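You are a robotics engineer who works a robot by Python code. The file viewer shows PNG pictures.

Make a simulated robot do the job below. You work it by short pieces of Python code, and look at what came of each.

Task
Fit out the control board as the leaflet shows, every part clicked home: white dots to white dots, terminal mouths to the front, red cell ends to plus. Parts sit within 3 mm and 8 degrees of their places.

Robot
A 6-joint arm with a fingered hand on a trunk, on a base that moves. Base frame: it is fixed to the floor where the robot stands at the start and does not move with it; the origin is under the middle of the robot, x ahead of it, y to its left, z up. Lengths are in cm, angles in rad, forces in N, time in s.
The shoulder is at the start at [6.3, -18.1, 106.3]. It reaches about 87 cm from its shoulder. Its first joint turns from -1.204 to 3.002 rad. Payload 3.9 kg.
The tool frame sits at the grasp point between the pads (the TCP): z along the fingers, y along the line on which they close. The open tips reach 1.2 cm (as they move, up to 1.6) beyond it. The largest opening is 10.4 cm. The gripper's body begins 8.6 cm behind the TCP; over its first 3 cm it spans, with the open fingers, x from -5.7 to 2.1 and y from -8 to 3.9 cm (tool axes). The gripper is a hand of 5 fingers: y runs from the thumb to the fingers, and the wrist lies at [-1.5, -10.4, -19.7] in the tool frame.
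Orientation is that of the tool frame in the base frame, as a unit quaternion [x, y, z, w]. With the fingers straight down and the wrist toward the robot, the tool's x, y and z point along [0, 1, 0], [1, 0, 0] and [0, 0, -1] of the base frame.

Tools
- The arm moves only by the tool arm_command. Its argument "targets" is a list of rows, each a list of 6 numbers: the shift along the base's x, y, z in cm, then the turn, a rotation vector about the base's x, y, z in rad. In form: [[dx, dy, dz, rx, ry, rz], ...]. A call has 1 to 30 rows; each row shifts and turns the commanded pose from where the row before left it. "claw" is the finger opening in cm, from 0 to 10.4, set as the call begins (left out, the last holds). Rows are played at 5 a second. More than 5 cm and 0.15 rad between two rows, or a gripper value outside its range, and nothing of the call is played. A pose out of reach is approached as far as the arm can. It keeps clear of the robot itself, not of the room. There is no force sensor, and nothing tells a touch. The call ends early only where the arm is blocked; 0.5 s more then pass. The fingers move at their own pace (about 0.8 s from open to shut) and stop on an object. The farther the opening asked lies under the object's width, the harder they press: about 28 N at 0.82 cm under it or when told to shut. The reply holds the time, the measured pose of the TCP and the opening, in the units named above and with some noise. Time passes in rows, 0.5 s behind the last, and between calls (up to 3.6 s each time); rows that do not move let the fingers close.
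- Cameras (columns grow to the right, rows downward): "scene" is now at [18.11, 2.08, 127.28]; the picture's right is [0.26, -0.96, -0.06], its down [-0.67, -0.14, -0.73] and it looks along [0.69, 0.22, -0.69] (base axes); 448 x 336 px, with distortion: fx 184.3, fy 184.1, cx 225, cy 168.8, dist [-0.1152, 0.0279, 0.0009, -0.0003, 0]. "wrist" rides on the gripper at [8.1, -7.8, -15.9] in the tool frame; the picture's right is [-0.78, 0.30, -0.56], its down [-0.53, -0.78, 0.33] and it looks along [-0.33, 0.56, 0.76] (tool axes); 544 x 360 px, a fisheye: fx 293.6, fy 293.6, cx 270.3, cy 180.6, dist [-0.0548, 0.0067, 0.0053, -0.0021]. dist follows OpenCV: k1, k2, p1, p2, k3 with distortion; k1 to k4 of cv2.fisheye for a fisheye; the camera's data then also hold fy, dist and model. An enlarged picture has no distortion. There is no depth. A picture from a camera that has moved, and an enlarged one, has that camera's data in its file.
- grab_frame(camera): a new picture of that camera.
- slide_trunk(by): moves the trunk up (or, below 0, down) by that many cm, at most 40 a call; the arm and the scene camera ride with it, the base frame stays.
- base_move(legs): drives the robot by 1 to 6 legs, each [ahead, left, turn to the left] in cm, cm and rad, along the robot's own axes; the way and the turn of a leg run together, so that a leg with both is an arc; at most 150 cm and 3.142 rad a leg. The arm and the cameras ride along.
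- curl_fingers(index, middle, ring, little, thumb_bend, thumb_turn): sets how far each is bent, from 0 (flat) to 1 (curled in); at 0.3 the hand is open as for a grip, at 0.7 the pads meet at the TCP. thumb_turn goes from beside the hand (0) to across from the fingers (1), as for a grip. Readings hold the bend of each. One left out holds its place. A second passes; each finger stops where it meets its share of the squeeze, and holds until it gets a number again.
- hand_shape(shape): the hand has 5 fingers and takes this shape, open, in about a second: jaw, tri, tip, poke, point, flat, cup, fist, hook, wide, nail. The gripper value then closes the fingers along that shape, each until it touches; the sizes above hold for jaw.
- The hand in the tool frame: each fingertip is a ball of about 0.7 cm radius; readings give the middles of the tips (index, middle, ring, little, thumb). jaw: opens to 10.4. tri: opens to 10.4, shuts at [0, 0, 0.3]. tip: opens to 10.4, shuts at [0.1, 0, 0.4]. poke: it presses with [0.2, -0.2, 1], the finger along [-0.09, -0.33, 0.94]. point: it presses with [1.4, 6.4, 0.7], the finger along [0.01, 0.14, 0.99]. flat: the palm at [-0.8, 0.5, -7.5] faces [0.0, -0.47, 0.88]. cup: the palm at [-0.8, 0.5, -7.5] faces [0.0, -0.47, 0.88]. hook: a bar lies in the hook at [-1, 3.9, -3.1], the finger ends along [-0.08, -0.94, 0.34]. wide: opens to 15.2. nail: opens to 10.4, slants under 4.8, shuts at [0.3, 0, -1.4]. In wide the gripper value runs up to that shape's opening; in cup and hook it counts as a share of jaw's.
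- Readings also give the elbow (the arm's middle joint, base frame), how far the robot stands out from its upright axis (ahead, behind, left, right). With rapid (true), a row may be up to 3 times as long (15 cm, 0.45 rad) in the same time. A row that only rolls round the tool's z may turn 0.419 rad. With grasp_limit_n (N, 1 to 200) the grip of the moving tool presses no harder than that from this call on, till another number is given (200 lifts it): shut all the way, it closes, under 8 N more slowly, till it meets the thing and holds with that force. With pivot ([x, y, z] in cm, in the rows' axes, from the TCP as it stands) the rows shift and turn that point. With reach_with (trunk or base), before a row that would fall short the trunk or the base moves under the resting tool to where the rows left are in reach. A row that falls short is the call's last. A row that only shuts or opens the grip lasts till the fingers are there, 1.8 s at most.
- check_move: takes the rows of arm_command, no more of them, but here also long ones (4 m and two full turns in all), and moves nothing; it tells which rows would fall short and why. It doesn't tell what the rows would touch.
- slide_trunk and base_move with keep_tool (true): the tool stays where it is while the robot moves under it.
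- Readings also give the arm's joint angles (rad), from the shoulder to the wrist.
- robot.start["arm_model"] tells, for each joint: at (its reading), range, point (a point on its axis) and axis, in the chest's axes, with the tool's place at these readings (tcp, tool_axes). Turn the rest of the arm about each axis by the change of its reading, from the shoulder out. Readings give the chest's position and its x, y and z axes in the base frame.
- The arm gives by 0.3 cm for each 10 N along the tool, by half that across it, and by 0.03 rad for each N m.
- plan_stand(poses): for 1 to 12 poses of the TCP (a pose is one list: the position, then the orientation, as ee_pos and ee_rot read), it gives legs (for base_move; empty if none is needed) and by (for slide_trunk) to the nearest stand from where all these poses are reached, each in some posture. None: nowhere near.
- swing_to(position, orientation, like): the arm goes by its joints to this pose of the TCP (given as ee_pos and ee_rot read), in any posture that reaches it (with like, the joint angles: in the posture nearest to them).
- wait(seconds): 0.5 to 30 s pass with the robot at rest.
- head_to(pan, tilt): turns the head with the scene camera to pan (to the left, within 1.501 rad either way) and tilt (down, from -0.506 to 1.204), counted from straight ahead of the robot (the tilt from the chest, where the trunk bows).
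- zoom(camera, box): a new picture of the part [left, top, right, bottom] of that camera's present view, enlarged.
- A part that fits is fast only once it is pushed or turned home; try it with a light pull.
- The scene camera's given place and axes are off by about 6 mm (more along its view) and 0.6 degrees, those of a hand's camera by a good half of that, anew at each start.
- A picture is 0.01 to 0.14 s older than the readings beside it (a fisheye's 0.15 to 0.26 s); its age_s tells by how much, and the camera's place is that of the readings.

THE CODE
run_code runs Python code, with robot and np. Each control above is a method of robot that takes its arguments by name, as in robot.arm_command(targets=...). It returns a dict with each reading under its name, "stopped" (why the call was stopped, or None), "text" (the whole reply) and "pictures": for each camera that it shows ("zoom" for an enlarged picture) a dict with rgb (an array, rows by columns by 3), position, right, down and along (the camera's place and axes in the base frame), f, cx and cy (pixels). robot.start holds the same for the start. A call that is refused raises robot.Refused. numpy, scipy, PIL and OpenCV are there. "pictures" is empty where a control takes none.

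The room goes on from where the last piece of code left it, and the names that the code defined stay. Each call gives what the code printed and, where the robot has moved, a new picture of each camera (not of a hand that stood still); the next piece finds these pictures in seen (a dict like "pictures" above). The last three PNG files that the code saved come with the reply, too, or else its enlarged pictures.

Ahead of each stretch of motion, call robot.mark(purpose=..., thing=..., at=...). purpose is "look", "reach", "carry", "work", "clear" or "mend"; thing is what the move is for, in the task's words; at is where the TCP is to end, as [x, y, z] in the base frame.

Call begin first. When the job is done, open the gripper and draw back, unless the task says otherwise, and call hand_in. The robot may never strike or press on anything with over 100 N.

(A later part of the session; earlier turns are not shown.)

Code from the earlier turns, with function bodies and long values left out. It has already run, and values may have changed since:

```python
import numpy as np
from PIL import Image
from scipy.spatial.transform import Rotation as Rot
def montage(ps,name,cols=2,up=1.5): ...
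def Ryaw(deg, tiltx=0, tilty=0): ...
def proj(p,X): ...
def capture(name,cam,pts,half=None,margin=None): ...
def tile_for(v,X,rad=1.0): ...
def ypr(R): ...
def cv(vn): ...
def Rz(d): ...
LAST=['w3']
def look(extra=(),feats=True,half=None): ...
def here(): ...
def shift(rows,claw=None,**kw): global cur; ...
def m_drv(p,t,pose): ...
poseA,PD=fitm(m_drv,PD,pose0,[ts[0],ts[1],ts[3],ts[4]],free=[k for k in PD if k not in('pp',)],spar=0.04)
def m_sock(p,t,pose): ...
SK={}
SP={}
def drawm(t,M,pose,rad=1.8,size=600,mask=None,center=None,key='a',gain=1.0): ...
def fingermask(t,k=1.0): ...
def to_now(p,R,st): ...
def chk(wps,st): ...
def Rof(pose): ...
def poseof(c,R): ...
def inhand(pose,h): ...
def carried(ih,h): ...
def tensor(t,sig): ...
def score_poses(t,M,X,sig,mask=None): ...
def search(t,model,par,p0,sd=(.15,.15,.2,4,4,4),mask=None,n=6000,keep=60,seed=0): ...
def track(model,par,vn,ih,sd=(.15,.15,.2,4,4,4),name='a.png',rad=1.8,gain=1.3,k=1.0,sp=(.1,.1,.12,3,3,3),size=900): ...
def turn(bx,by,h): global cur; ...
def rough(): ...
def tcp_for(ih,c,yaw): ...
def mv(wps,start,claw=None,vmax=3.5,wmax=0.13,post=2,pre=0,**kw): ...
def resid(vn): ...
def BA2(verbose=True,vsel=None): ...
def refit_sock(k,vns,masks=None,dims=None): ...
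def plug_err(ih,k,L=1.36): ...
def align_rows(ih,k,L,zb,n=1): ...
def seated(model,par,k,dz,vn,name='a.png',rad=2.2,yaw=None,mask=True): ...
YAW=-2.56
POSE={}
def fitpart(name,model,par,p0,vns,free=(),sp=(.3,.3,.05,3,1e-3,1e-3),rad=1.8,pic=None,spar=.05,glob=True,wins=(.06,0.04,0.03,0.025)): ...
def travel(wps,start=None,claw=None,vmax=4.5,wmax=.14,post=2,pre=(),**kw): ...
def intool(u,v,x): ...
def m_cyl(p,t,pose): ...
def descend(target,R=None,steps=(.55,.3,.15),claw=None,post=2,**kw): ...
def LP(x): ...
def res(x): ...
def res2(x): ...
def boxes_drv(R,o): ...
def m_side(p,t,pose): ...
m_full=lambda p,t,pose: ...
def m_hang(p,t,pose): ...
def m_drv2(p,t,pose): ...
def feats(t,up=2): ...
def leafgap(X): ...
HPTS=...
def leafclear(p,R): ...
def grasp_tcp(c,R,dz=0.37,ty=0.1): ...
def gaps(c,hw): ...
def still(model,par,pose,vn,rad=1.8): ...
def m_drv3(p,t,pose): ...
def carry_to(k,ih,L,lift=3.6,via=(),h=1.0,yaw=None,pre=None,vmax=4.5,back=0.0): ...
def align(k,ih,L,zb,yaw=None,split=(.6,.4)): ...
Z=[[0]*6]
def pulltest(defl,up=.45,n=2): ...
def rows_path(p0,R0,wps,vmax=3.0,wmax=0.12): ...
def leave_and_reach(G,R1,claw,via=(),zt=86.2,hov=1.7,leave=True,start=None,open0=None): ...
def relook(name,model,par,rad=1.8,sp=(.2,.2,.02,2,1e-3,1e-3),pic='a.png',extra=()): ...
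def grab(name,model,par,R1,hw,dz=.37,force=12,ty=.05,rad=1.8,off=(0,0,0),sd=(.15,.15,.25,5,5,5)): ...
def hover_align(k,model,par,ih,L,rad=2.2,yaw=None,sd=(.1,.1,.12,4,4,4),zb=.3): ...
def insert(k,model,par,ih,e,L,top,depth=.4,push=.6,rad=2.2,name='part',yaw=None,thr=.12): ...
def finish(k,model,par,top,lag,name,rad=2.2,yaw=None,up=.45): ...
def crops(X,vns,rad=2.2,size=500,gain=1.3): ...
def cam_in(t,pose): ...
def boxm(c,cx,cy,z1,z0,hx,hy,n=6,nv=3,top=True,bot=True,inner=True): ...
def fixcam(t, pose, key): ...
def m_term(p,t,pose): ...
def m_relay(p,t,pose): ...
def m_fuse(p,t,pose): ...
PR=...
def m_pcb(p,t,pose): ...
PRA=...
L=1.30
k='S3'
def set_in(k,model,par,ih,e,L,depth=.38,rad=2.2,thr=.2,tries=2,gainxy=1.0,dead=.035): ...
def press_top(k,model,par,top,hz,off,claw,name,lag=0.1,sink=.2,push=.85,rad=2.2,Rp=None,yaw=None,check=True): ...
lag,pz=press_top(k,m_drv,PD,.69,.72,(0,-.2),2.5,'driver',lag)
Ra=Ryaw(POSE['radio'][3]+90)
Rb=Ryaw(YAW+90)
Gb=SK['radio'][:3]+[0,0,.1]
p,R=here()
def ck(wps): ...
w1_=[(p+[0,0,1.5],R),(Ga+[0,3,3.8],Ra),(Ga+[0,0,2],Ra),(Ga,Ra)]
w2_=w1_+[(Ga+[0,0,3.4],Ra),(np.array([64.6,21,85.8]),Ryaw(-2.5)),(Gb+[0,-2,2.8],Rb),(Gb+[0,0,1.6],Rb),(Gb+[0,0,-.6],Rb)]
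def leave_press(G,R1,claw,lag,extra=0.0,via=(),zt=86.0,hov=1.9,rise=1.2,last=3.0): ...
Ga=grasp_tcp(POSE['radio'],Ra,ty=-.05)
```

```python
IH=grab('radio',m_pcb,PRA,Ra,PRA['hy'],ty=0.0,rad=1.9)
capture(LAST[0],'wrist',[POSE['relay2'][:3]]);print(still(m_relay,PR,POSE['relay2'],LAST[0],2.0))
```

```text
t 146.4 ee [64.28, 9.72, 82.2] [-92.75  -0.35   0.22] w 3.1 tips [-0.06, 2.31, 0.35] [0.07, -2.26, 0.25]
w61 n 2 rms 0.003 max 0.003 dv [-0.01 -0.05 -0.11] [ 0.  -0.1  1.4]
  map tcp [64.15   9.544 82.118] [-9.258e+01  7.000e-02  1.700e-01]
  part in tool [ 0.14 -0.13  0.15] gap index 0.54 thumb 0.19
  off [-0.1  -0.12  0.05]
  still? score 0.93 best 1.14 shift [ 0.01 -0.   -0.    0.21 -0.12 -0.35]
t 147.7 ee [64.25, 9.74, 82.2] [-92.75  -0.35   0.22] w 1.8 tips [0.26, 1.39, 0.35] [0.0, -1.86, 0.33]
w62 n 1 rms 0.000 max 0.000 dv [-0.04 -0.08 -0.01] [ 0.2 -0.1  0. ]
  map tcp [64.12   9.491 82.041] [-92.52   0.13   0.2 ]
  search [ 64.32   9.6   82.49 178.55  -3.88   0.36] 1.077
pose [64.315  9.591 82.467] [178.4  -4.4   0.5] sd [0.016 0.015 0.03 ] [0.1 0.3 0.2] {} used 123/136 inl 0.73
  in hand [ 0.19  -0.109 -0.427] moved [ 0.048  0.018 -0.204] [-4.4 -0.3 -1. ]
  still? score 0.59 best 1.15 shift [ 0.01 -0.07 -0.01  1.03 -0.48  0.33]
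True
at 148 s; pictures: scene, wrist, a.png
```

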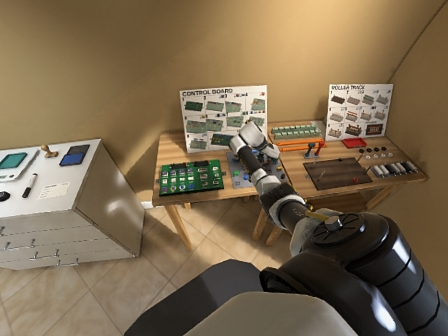

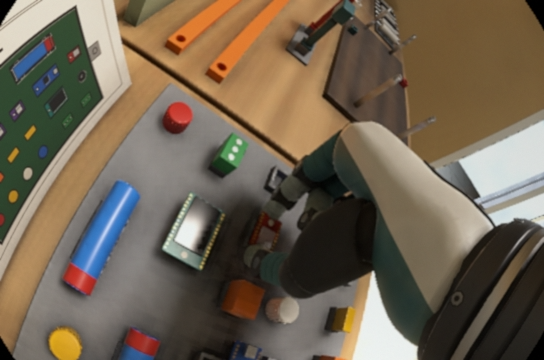

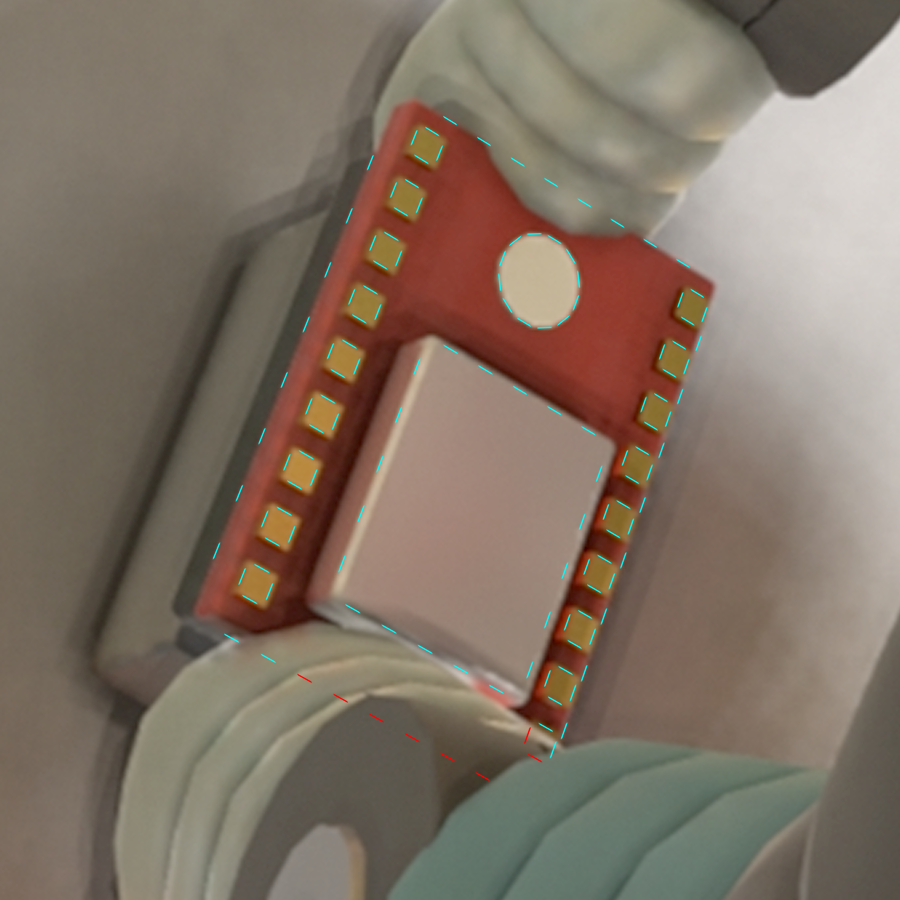

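```python
k='radio';p,R=here();tp,tR=tcp_for(IH,SK[k][:3]+[0,0,L+1.0],YAW);print(tp,ypr(tR))
robot.mark(purpose='carry',thing='radio',at=(tp-[0,0,1.4]).tolist())
y0=ypr(R)[0];y1=ypr(tR)[0]
Rm=Ryaw((y0+y1)/2,ypr(tR)[1]/2,ypr(tR)[2]/2)
wps=[(p+[0,0,.5],R,.5),(p+[0,0,1.6],R),(p+[0,0,3.0],Ryaw(y0+8)),(np.array([64.6,22.0,85.7]),Rm),(tp+[0,-.8,1.0],Ryaw(y1-8,*ypr(tR)[1:])),(tp+[0,0,.4],tR),(tp,tR)]
travel(wps,wmax=.149)
vn,p,R=look([SK[k][:3]+[0,0,L+1],SK[k][:3]]);pz,IH=track(m_pcb,PRA,vn,IH,sd=(.1,.1,.12,4,4,4),rad=2.4,name='b.png',size=900);e,pz=plug_err(IH,k,L)
```

```text
[65.19064232 34.13068939 84.56327608] [86.54  0.47 -4.56]
t 153.5 ee [65.06, 34.29, 84.78] [86.14  0.95 -4.44] w 1.76 tips [0.28, 1.49, 0.44] [0.17, -1.78, 0.3]
  q [ 0.67  0.38  0.    1.15  0.85 -1.62 -1.16]
w63 n 20 rms 0.003 max 0.009 dv [ 0.04  0.21 -0.24] [-3.9 -0.9 -0.8]
  map tcp [65.309 34.008 84.666] [86.35  0.56 -4.55]
  search [65.04 33.98 85.07 -3.83 -1.17  1.58] 0.992
pose [65.016 33.958 85.122] [-3.9 -1.2  1.7] sd [0.015 0.012 0.03 ] [0.1 0.2 0.2] {} used 116/136 inl 0.80
  in hand [ 0.291 -0.105 -0.448] moved [ 0.101  0.004 -0.021] [1.3 1.6 1.1]
  plug bottom to socket top [ 0.021  0.137 -1.125] yaw err 1.4 tilt [-1.2  1.7]
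at 154 s; pictures: scene, wrist, b.png
```

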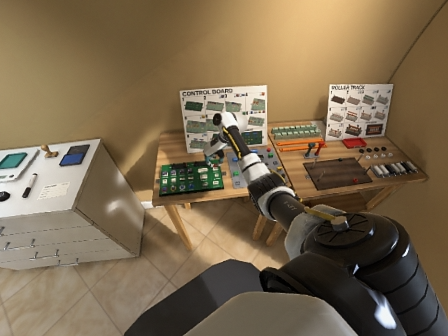

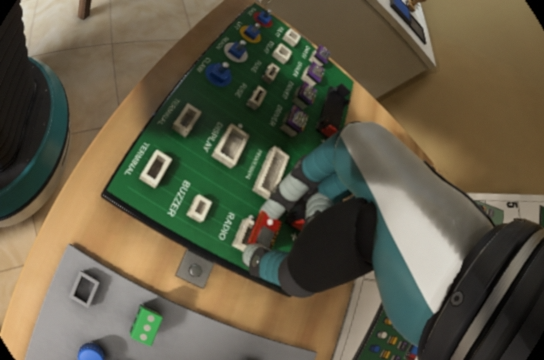

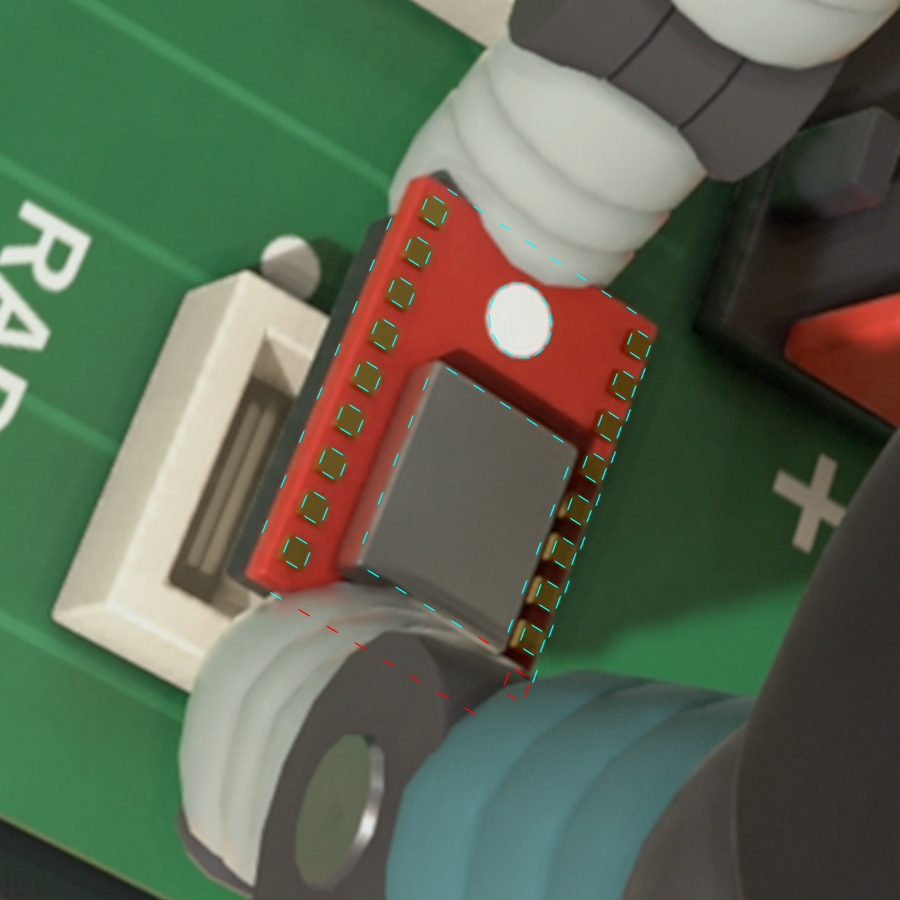

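```python
print(SK[k],SP[k])
shift(align(k,IH,L,.3)+Z*2)
vn,p,R=look([SK[k][:3]+[0,0,L],SK[k][:3]]);pz,IH=track(m_pcb,PRA,vn,IH,sd=(.05,.05,.05,2,2,2),rad=2.2);e,pz=plug_err(IH,k,L)
t=tile_for(cv(vn),pz[:3],2.2)
im=drawm(t,m_sock(SP[k],t,SK[k]),SK[k],1.8,800,center=SK[k][:3]+[0,0,.2],gain=1.2);Image.fromarray(im).save('b.png')
```

```text
[ 6.49982348e+01  3.40673593e+01  8.26978281e+01 -2.59918407e+00
 -5.81139921e-07  4.03020664e-06] {'hx': np.float64(0.6073487655615399), 'hy': np.float64(1.1022449937346468), 'w': np.float64(0.3039843164726134), 'h': np.float64(0.7228266167729539)}
t 154.5 ee [65.05, 34.44, 84.05] [87.   -0.72 -3.23] w 1.76 tips [0.28, 1.49, 0.44] [0.17, -1.78, 0.3]
w64 n 18 rms 0.003 max 0.007 dv [-0.01  0.29 -0.06] [-1.8 -4.3  0.6]
  map tcp [65.318 34.175 83.952] [87.27 -1.11 -3.25]
  search [65.02 34.12 84.39 -2.82 -0.21  0.39] 1.0
pose [65.015 34.106 84.404] [-2.9  0.3  0.2] sd [0.016 0.012 0.029] [0.1 0.2 0.2] {} used 118/136 inl 0.77
  in hand [ 0.289 -0.109 -0.454] moved [-0.002 -0.004 -0.006] [-0.3  0.1 -0. ]
  plug bottom to socket top [-0.013 -0.046 -0.407] yaw err 0.3 tilt [0.3 0.2]
at 155 s; pictures: scene, wrist, a.png, b.png
```

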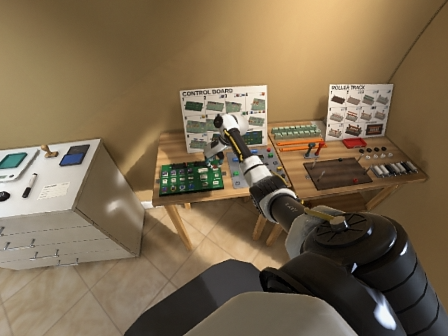

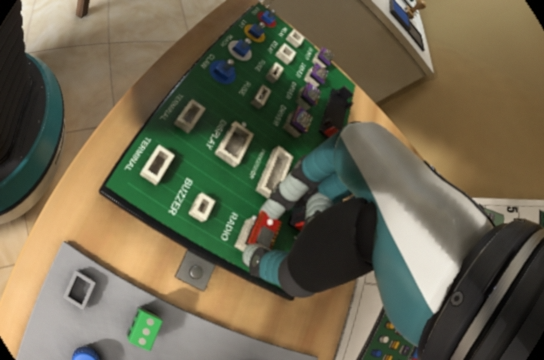

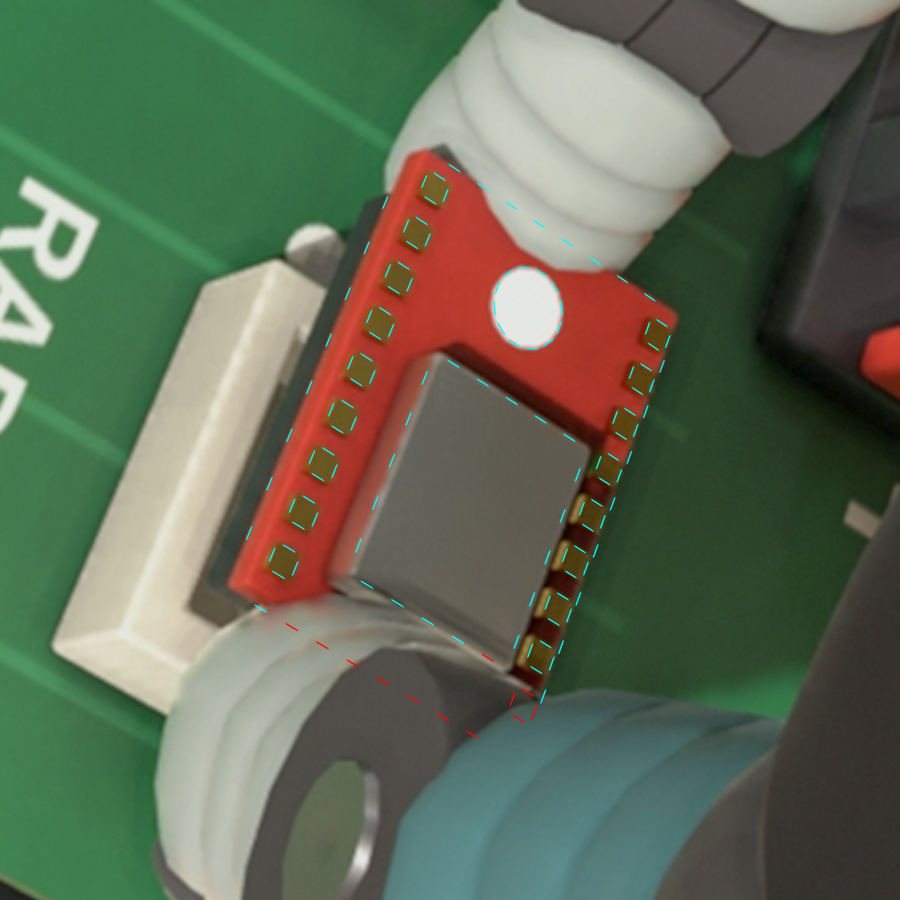

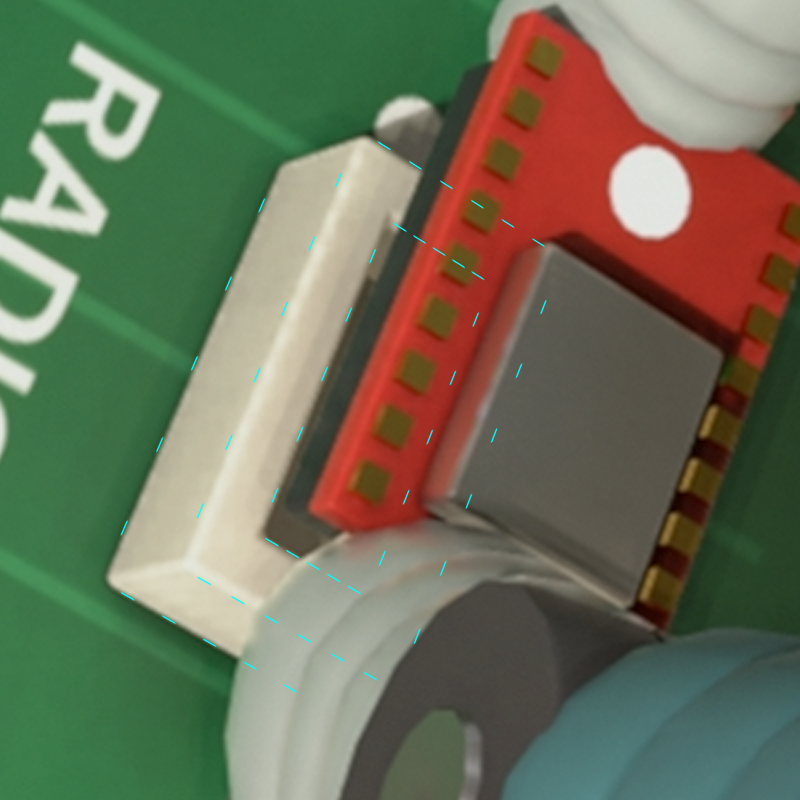

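```python
IH,e,lag=set_in(k,m_pcb,PRA,IH,e,L,tries=0,depth=.42,dead=.05)
```

```text
t 155.6 ee [65.16, 34.48, 83.47] [86.99 -0.83 -3.23] w 1.75 tips [0.24, 1.33, 0.47] [0.22, -1.68, 0.35]
w65 n 18 rms 0.002 max 0.005 dv [ 0.16  0.22 -0.16] [-0.8 -3.9 -1.1]
  map tcp [65.374 34.209 83.303] [87.29 -1.16 -3.2 ]
  search [65.15 34.23 83.89 -3.8  -6.16  3.92] 0.934
pose [65.089 34.185 83.996] [-3.6 -6.1  4.6] sd [0.016 0.013 0.029] [0.1 0.2 0.2] {} used 115/136 inl 0.84
  in hand [ 0.268 -0.076 -0.697] moved [-0.021  0.033 -0.243] [6.7 4.1 0.3]
  plug bottom to socket top [ 0.013  0.02  -0.01 ] yaw err 1.0 tilt [-6.1  4.6]
  lag 0.18
Traceback (most recent call last):
  File "code130", line 1, in <module>
    IH,e,lag=set_in(k,m_pcb,PRA,IH,e,L,tries=0,depth=.42,dead=.05)
             ~~~~~~^^^^^^^^^^^^^^^^^^^^^^^^^^^^^^^^^^^^^^^^^^^^^^^
  File "code123", line 9, in set_in
    if i==tries or np.abs(pz[4:]).max()>6 or np.abs(e[:2]).max()>.35: raise RuntimeError('plug not in')
                                                                      ^^^^^^^^^^^^^^^^^^^^^^^^^^^^^^^^^
RuntimeError: plug not in
at 156 s; pictures: scene, wrist, a.png
```

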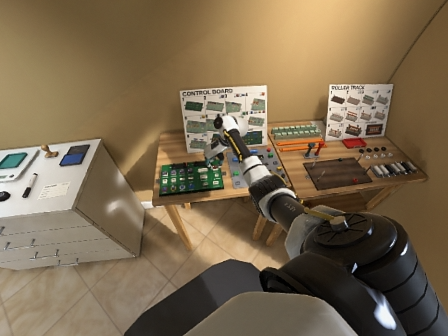

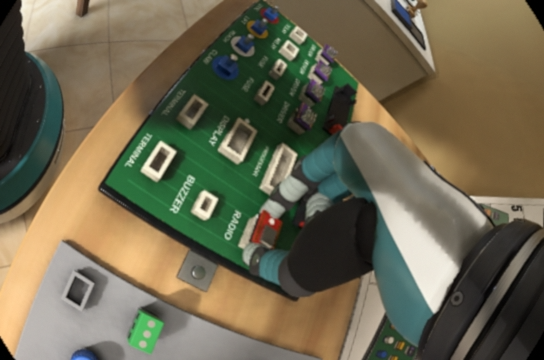

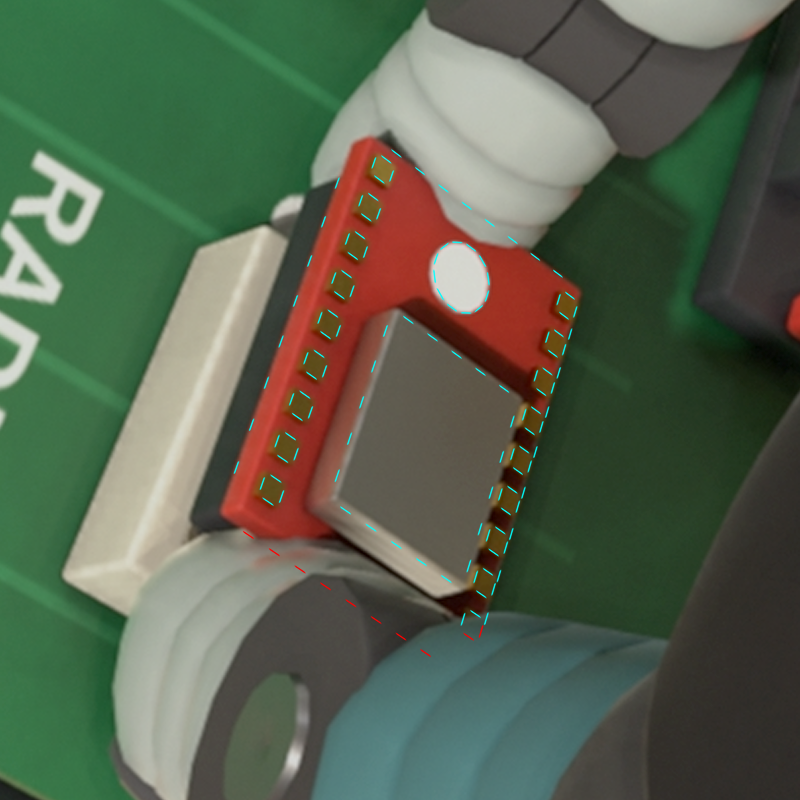

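```python
full=robot.grab_frame(camera='scene')['pictures']['scene'];u=proj(full,SK[k][:3]+[0,0.3,.7])[0];print(u)
z=robot.zoom(camera='scene',box=[int(u[0]-14),int(u[1]-14),int(u[0]+14),int(u[1]+14)])['pictures']['zoom'];print(z['rgb'].shape,z['f'])
Image.fromarray(np.asarray(z['rgb']).astype(np.uint8)).resize((900,900),Image.BICUBIC).save('c.png')
t=tile_for(cv(vn:=LAST[0]),SK[k][:3],2.2)
pz=carried(IH,here())
im=drawm(t,m_sock(SP[k],t,SK[k]),SK[k],1.8,900,center=SK[k][:3]+[0,0,.5],gain=1.6);Image.fromarray(im).save('b.png')
montage(crops([64.3,9.67,81.6],['w52','w53','w60','w61','w62','w1'],1.9,gain=1.8),'a.png',3,1)
```

```text
[215.51147804 165.99275878]
(333, 448, 3) 2182.7
at 156 s; pictures: c.png, b.png, a.png
```

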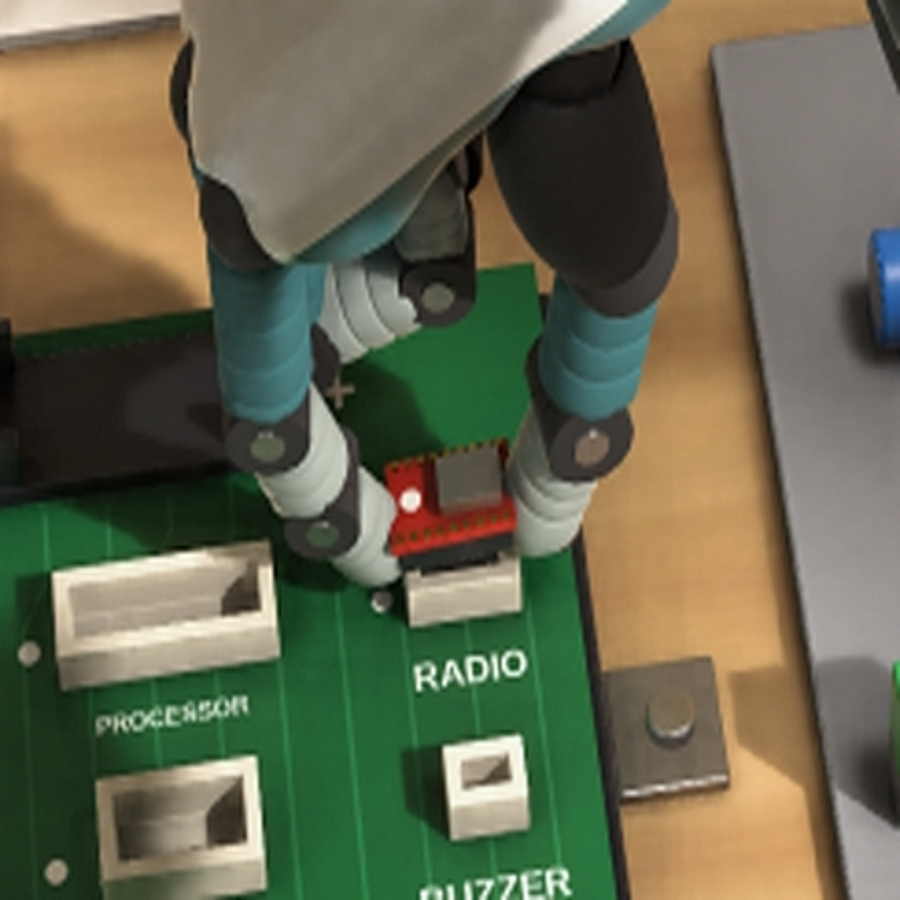

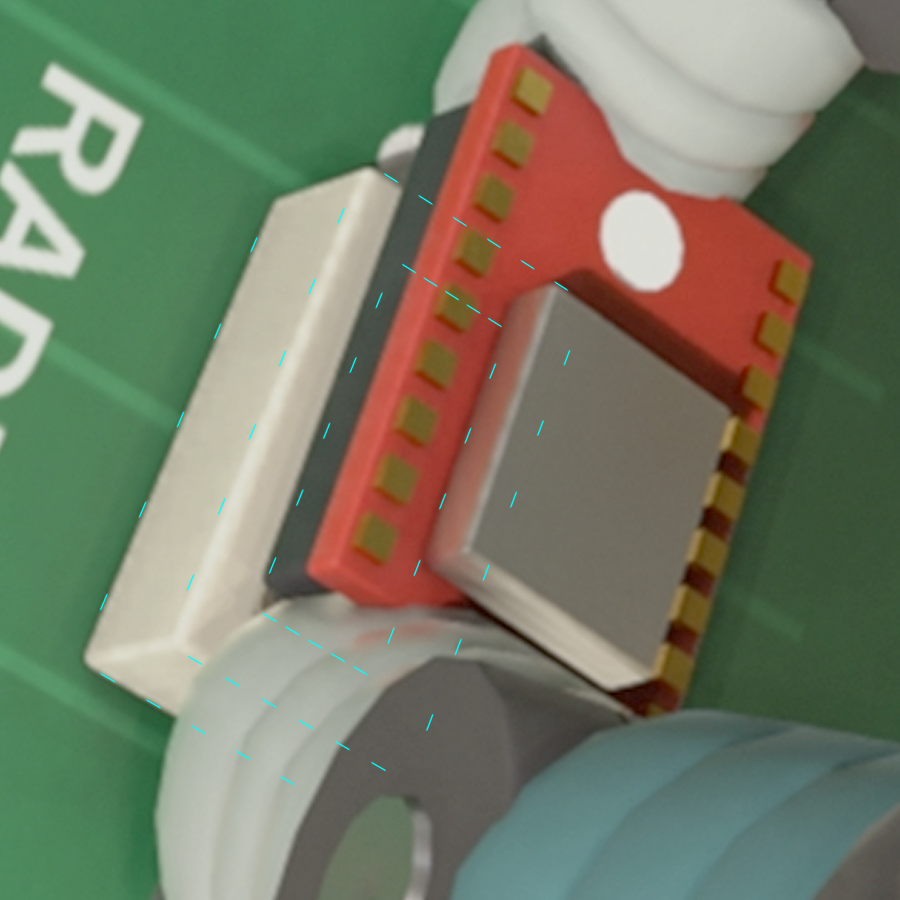

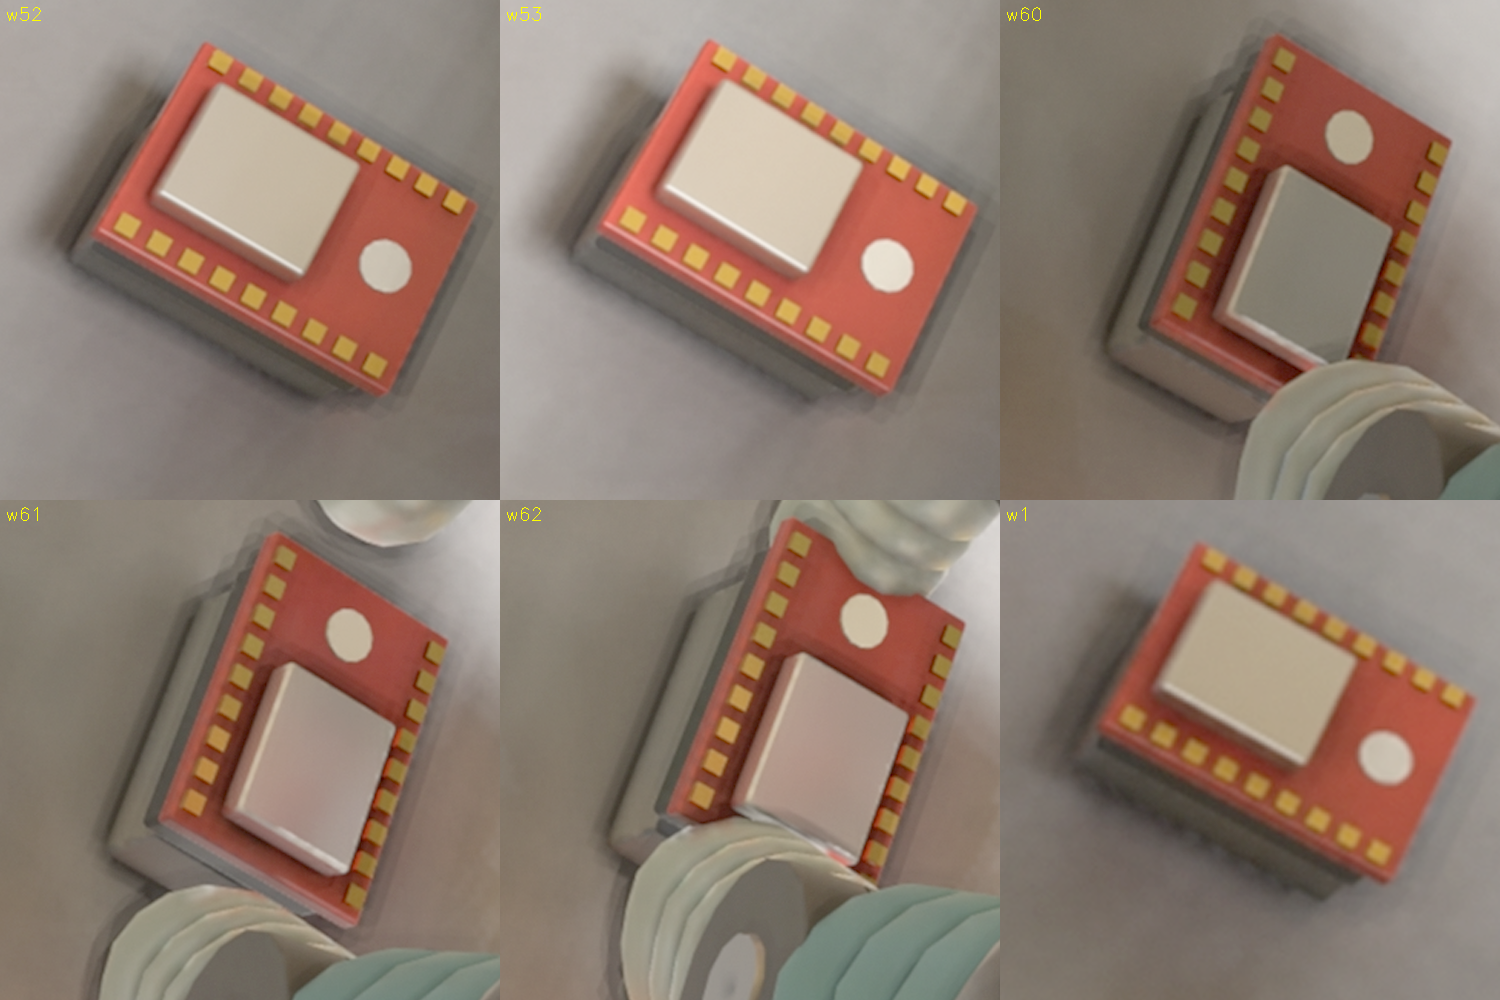

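```python
def scenezoom(X,half=28,n=6):
    full=robot.grab_frame(camera='scene')['pictures']['scene'];u=proj(full,np.array(X,float))[0]
    box=[int(u[0]-half),int(u[1]-half*.75),int(u[0]+half),int(u[1]+half*.75)]
    zs=[robot.zoom(camera='scene',box=box)['pictures']['zoom'] for _ in range(n)]
    z=dict(zs[0]);z['rgb']=np.mean([np.asarray(a['rgb'],float) for a in zs],0);return z
z=scenezoom(SK[k][:3]+[0,0.3,.7],half=19);print(z['rgb'].shape,z['f'])
im=z['rgb'];h,w=im.shape[:2]
c=im[int(h*.45):int(h*.75),int(w*.33):int(w*.68)]
Image.fromarray((255*(c/255)**.75).astype(np.uint8)).resize((c.shape[1]*7,c.shape[0]*7),Image.BICUBIC).save('c.png')
```

```text
(333, 448, 3) 2106.0
at 156 s; pictures: c.png
```

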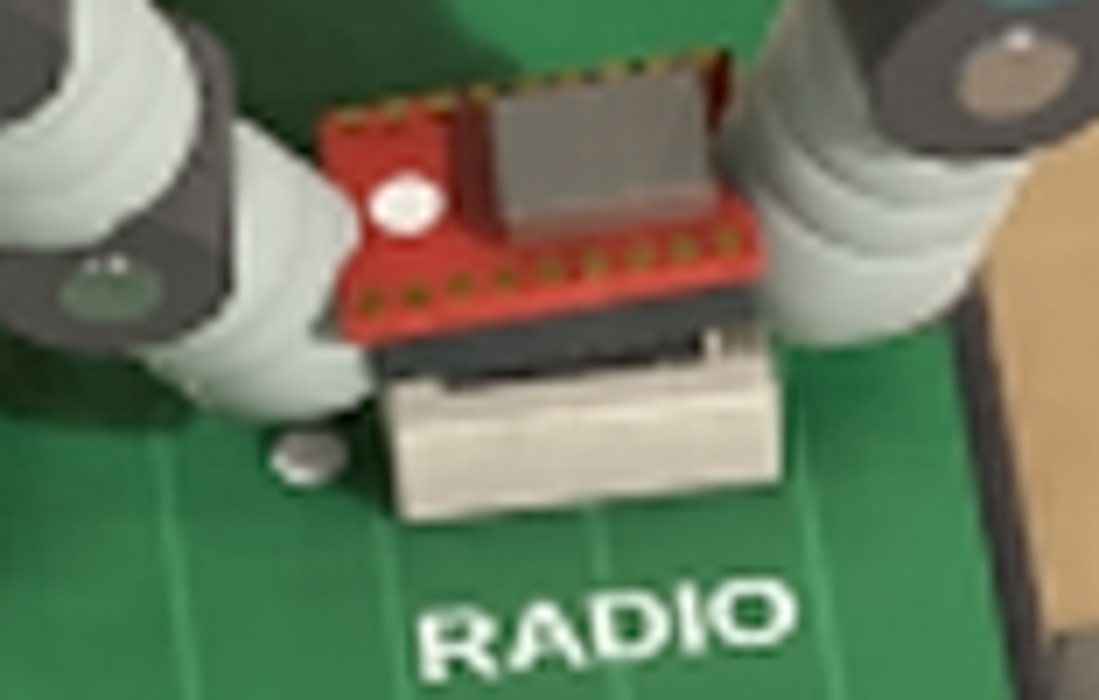

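```python
pz,IH=track(m_pcb,PRA,LAST[0],inhand(np.array([65.089,34.185,83.996,-3.6,-6.1,4.6]),here()),sd=(.03,.03,.03,1,1,1),rad=2.2,name=None)
p,R=here();tp,tR=tcp_for(IH,SK[k][:3]+[0,0,L+0.0],YAW);d=tp-p;rv=Rot.from_matrix(tR@R.T).as_rotvec();print(d,ypr(tR))
robot.mark(purpose='mend',thing='radio',at=tp.tolist())
shift([np.r_[d/2+[0,0,.08],rv/2],np.r_[d/2,rv/2]]+Z*2)
vn,p,R=look([SK[k][:3]+[0,0,L],SK[k][:3]]);pz,IH=track(m_pcb,PRA,vn,IH,sd=(.05,.05,.05,2,3,3),rad=2.2,size=700);e,pz=plug_err(IH,k,L)
def scenecrop(X,name='c.png',half=19,up=6):
    z=scenezoom(X,half=half,n=4);im=z['rgb'];h,w=im.shape[:2];u=proj(z,np.array(X,float))[0]
    c=im[max(int(u[1]-45),0):int(u[1]+75),max(int(u[0]-80),0):int(u[0]+80)]
    Image.fromarray((255*(c/255)**.75).astype(np.uint8)).resize((c.shape[1]*up,c.shape[0]*up),Image.BICUBIC).save(name);return z
z=scenecrop(SK[k][:3]+[0,.3,.7])
```

```text
search [65.09 34.19 84.   -3.72 -6.65  4.35] 0.98
pose [65.082 34.179 84.009] [-3.6 -6.1  4.6] sd [0.016 0.012 0.029] [0.1 0.2 0.2] {} used 115/136 inl 0.84
  in hand [ 0.274 -0.083 -0.709] moved [ 0.006 -0.007 -0.012] [-0.  0.  0.]
[-0.03002981 -0.03174625  0.02226062] [88.33 -5.74  2.99]
t 156.8 ee [65.02, 34.3, 83.34] [88.18 -5.44  2.78] w 1.74 tips [0.24, 1.33, 0.47] [0.22, -1.68, 0.35]
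w66 n 17 rms 0.004 max 0.009 dv [0.01 0.21 0.06] [-1.4 -2.  -1.5]
  map tcp [65.3   34.169 83.311] [88.52 -5.77  2.9 ]
  search [64.97 34.04 83.98 -2.7  -0.51  0.62] 0.977
pose [64.971 34.038 83.975] [-2.8 -0.4  0.3] sd [0.018 0.016 0.027] [0.1 0.2 0.2] {} used 118/136 inl 0.81
  in hand [ 0.257 -0.104 -0.699] moved [-0.017 -0.021  0.01 ] [0.4 0.3 0.4]
  plug bottom to socket top [0.033 0.04  0.023] yaw err 0.3 tilt [-0.4  0.3]
at 157 s; pictures: scene, wrist, a.png, c.png
```

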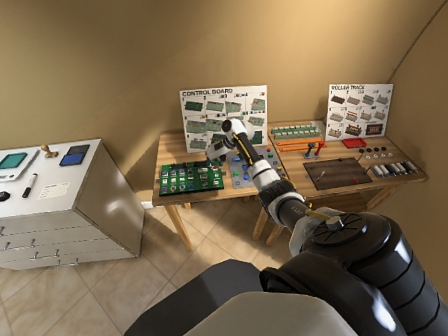

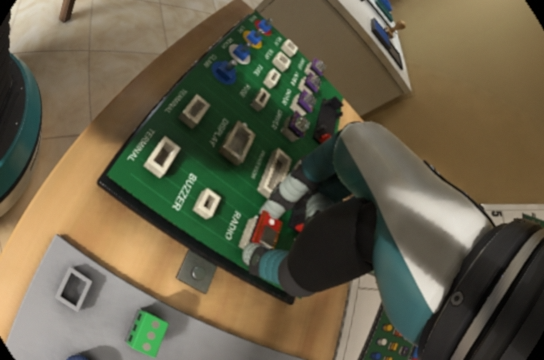

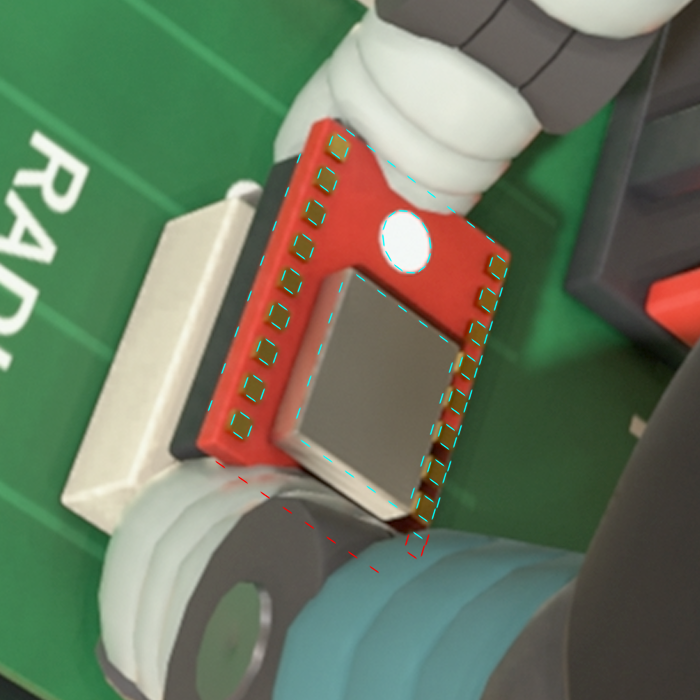

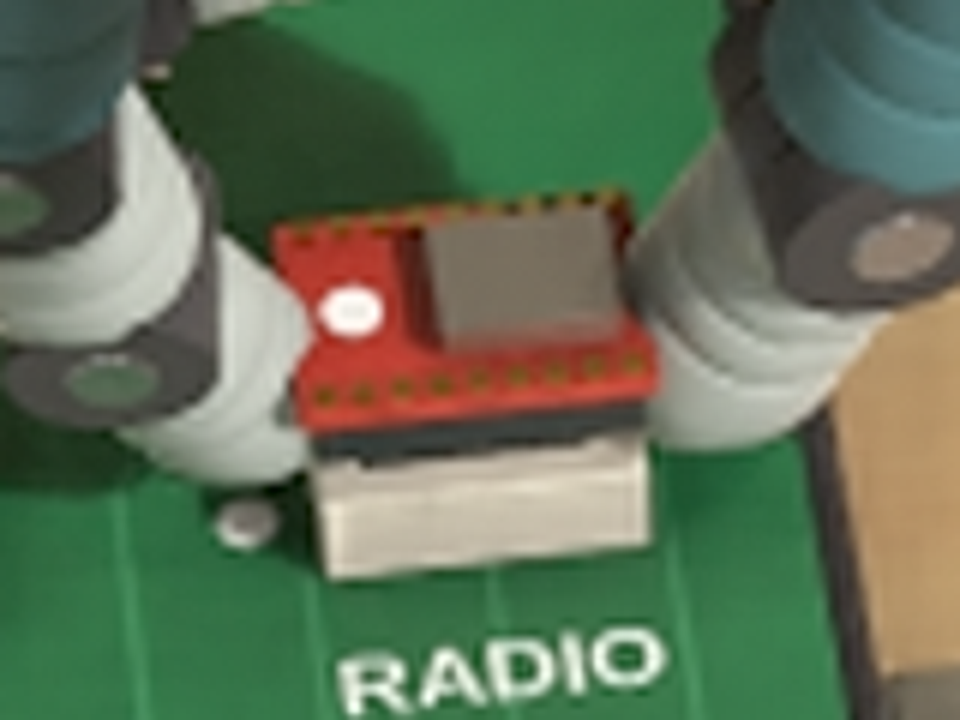

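```python
robot.mark(purpose='carry',thing='radio',at=(here()[0]-[0,0,.4]).tolist())
IH,e,lag=set_in(k,m_pcb,PRA,IH,e,L,tries=0,depth=.42,dead=.05)
z=scenecrop(SK[k][:3]+[0,.3,.7])
```

```text
t 157.8 ee [65.02, 34.45, 83.19] [88.31 -5.55  3.02] w 1.74 tips [0.24, 1.33, 0.47] [0.22, -1.68, 0.35]
w67 n 17 rms 0.003 max 0.008 dv [ 0.1   0.19 -0.03] [-1.4 -2.  -0.4]
  map tcp [65.317 34.183 83.14 ] [88.59 -5.92  3.03]
  search [65.   34.11 83.79 -3.14 -0.65 -1.69] 1.007
pose [64.972 34.077 83.836] [-2.7 -0.  -1.2] sd [0.019 0.017 0.027] [0.1 0.2 0.2] {} used 113/136 inl 0.82
  in hand [ 0.268 -0.075 -0.732] moved [ 0.011  0.029 -0.033] [-0.3 -1.3 -0.1]
  plug bottom to socket top [-0.002 -0.008  0.162] yaw err 0.2 tilt [-0.  -1.2]
  lag 0.23
Traceback (most recent call last):
  File "code134", line 2, in <module>
    IH,e,lag=set_in(k,m_pcb,PRA,IH,e,L,tries=0,depth=.42,dead=.05)
             ~~~~~~^^^^^^^^^^^^^^^^^^^^^^^^^^^^^^^^^^^^^^^^^^^^^^^
  File "code123", line 9, in set_in
    if i==tries or np.abs(pz[4:]).max()>6 or np.abs(e[:2]).max()>.35: raise RuntimeError('plug not in')
                                                                      ^^^^^^^^^^^^^^^^^^^^^^^^^^^^^^^^^
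RuntimeError: plug not in
at 158 s; pictures: scene, wrist, a.png
```

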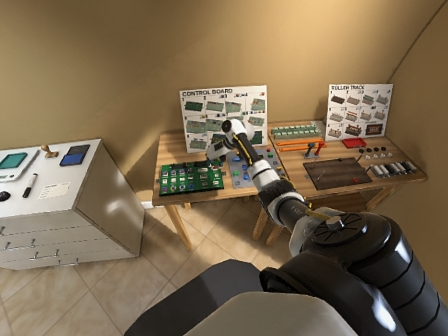

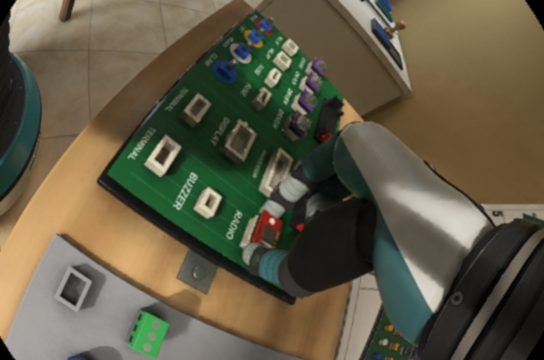

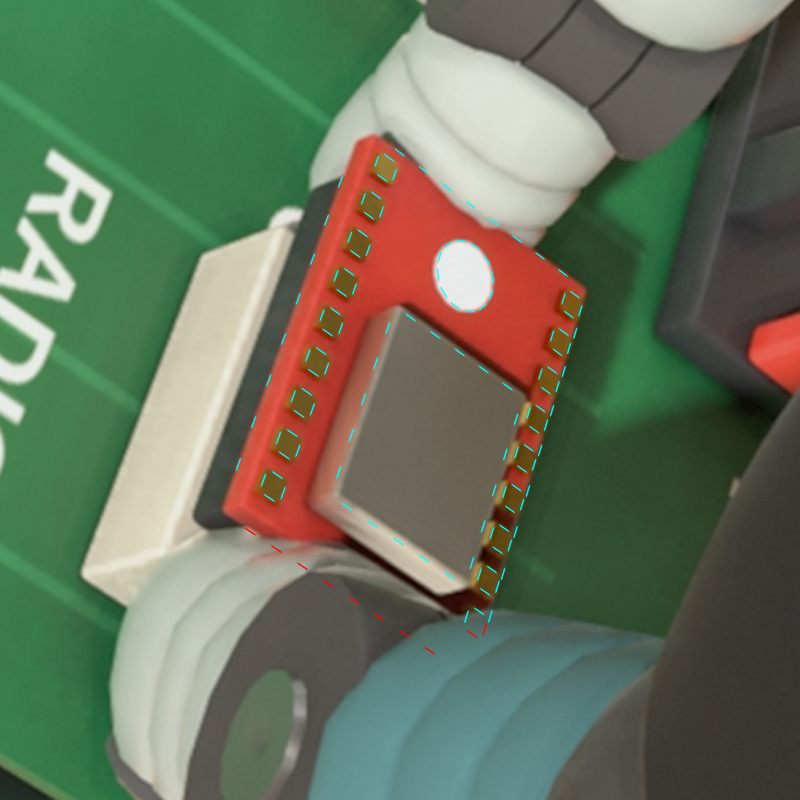

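```python
z=scenecrop(SK[k][:3]+[0,.3,.7])
pz=np.array([64.972,34.077,83.836,-2.7,0,-1.2])
# joint fit: put the scene view on the socket, then compare the radio's height
t=dict(z);t['rgb']=z['rgb'].astype(np.uint8)
for kk in ('radio','proc','buzzer','disp'):
    try: print(kk,proj(t,SK[kk][:3])[0].round(1))
    except Exception as ex: print(ex)
Image.fromarray(drawm(t,m_sock(SP[k],t,SK[k]),SK[k],2.5,800)).save('b.png')
```

```text
radio [236.9 182.5]
proc [ 94.8 193.7]
buzzer [247.9 259.6]
disp [101.5 274.5]
at 158 s; pictures: c.png, b.png
```

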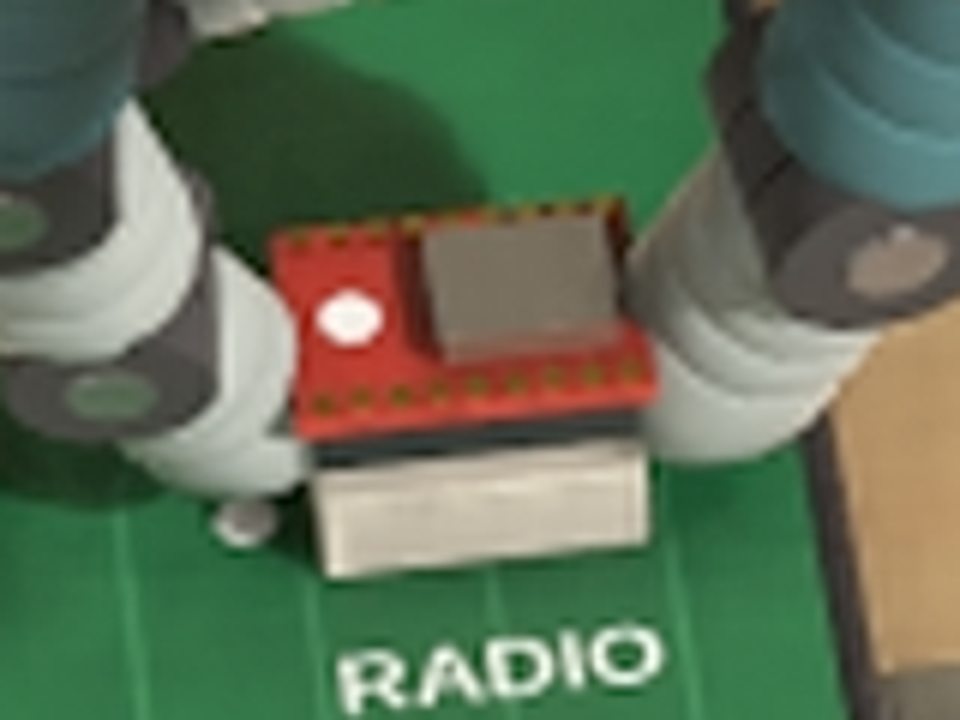

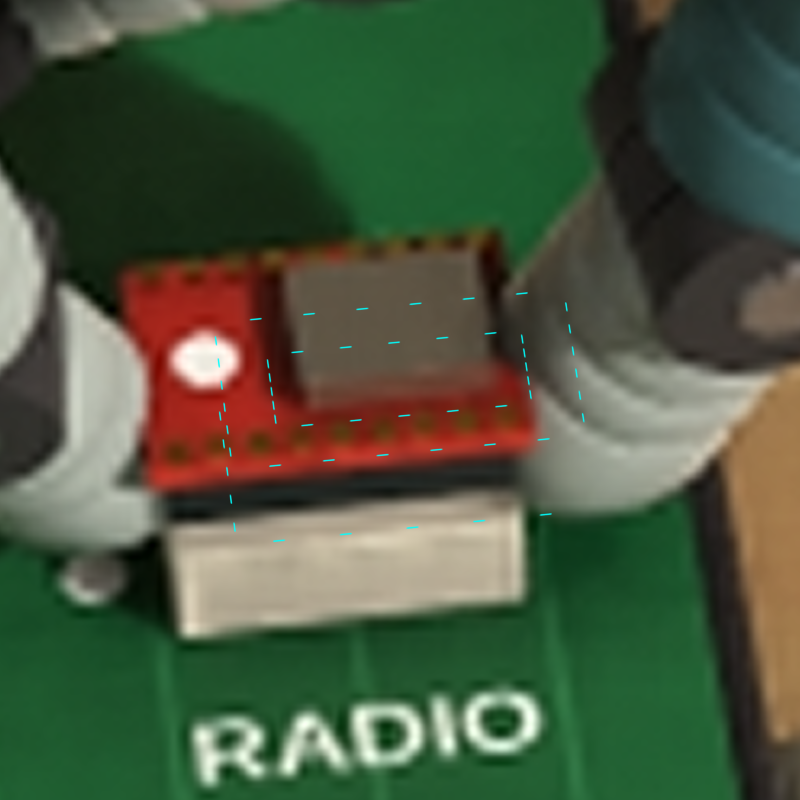

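```python
lag,pz=press_top(k,m_pcb,PRA,.69,.22,(0,-.1),3.0,'radio',lag=0.15,sink=0,push=1.0,Rp=Ryaw(YAW+90))
```

```text
t 159.9 ee [64.62, 34.14, 84.85] [87.14  0.8  -0.09] w 3.12 tips [-0.01, 2.3, 0.34] [0.01, -2.33, 0.27]
w68 n 17 rms 0.003 max 0.006 dv [-0.02  0.17  0.02] [-1.4 -0.8  1.1]
  map tcp [65.016 33.991 84.719] [ 8.748e+01  4.100e-01 -2.000e-02]
pose [65.013 34.051 83.881] [-2.8  0.2  1.6] sd [0.004 0.003 0.008] [0.1 0.2 0.2] {} used 131/136 inl 0.81
  radio top above socket 1.183  (score 1.10)
Traceback (most recent call last):
  File "code136", line 1, in <module>
    lag,pz=press_top(k,m_pcb,PRA,.69,.22,(0,-.1),3.0,'radio',lag=0.15,sink=0,push=1.0,Rp=Ryaw(YAW+90))
           ~~~~~~~~~^^^^^^^^^^^^^^^^^^^^^^^^^^^^^^^^^^^^^^^^^^^^^^^^^^^^^^^^^^^^^^^^^^^^^^^^^^^^^^^^^^
  File "code124", line 12, in press_top
    if abs(pz[2]-SK[k][2]-top)>.3 or np.abs(pz[4:]).max()>5: raise RuntimeError('part not down')
                                                             ^^^^^^^^^^^^^^^^^^^^^^^^^^^^^^^^^^^
RuntimeError: part not down
at 160 s; pictures: scene, wrist, b.png
```

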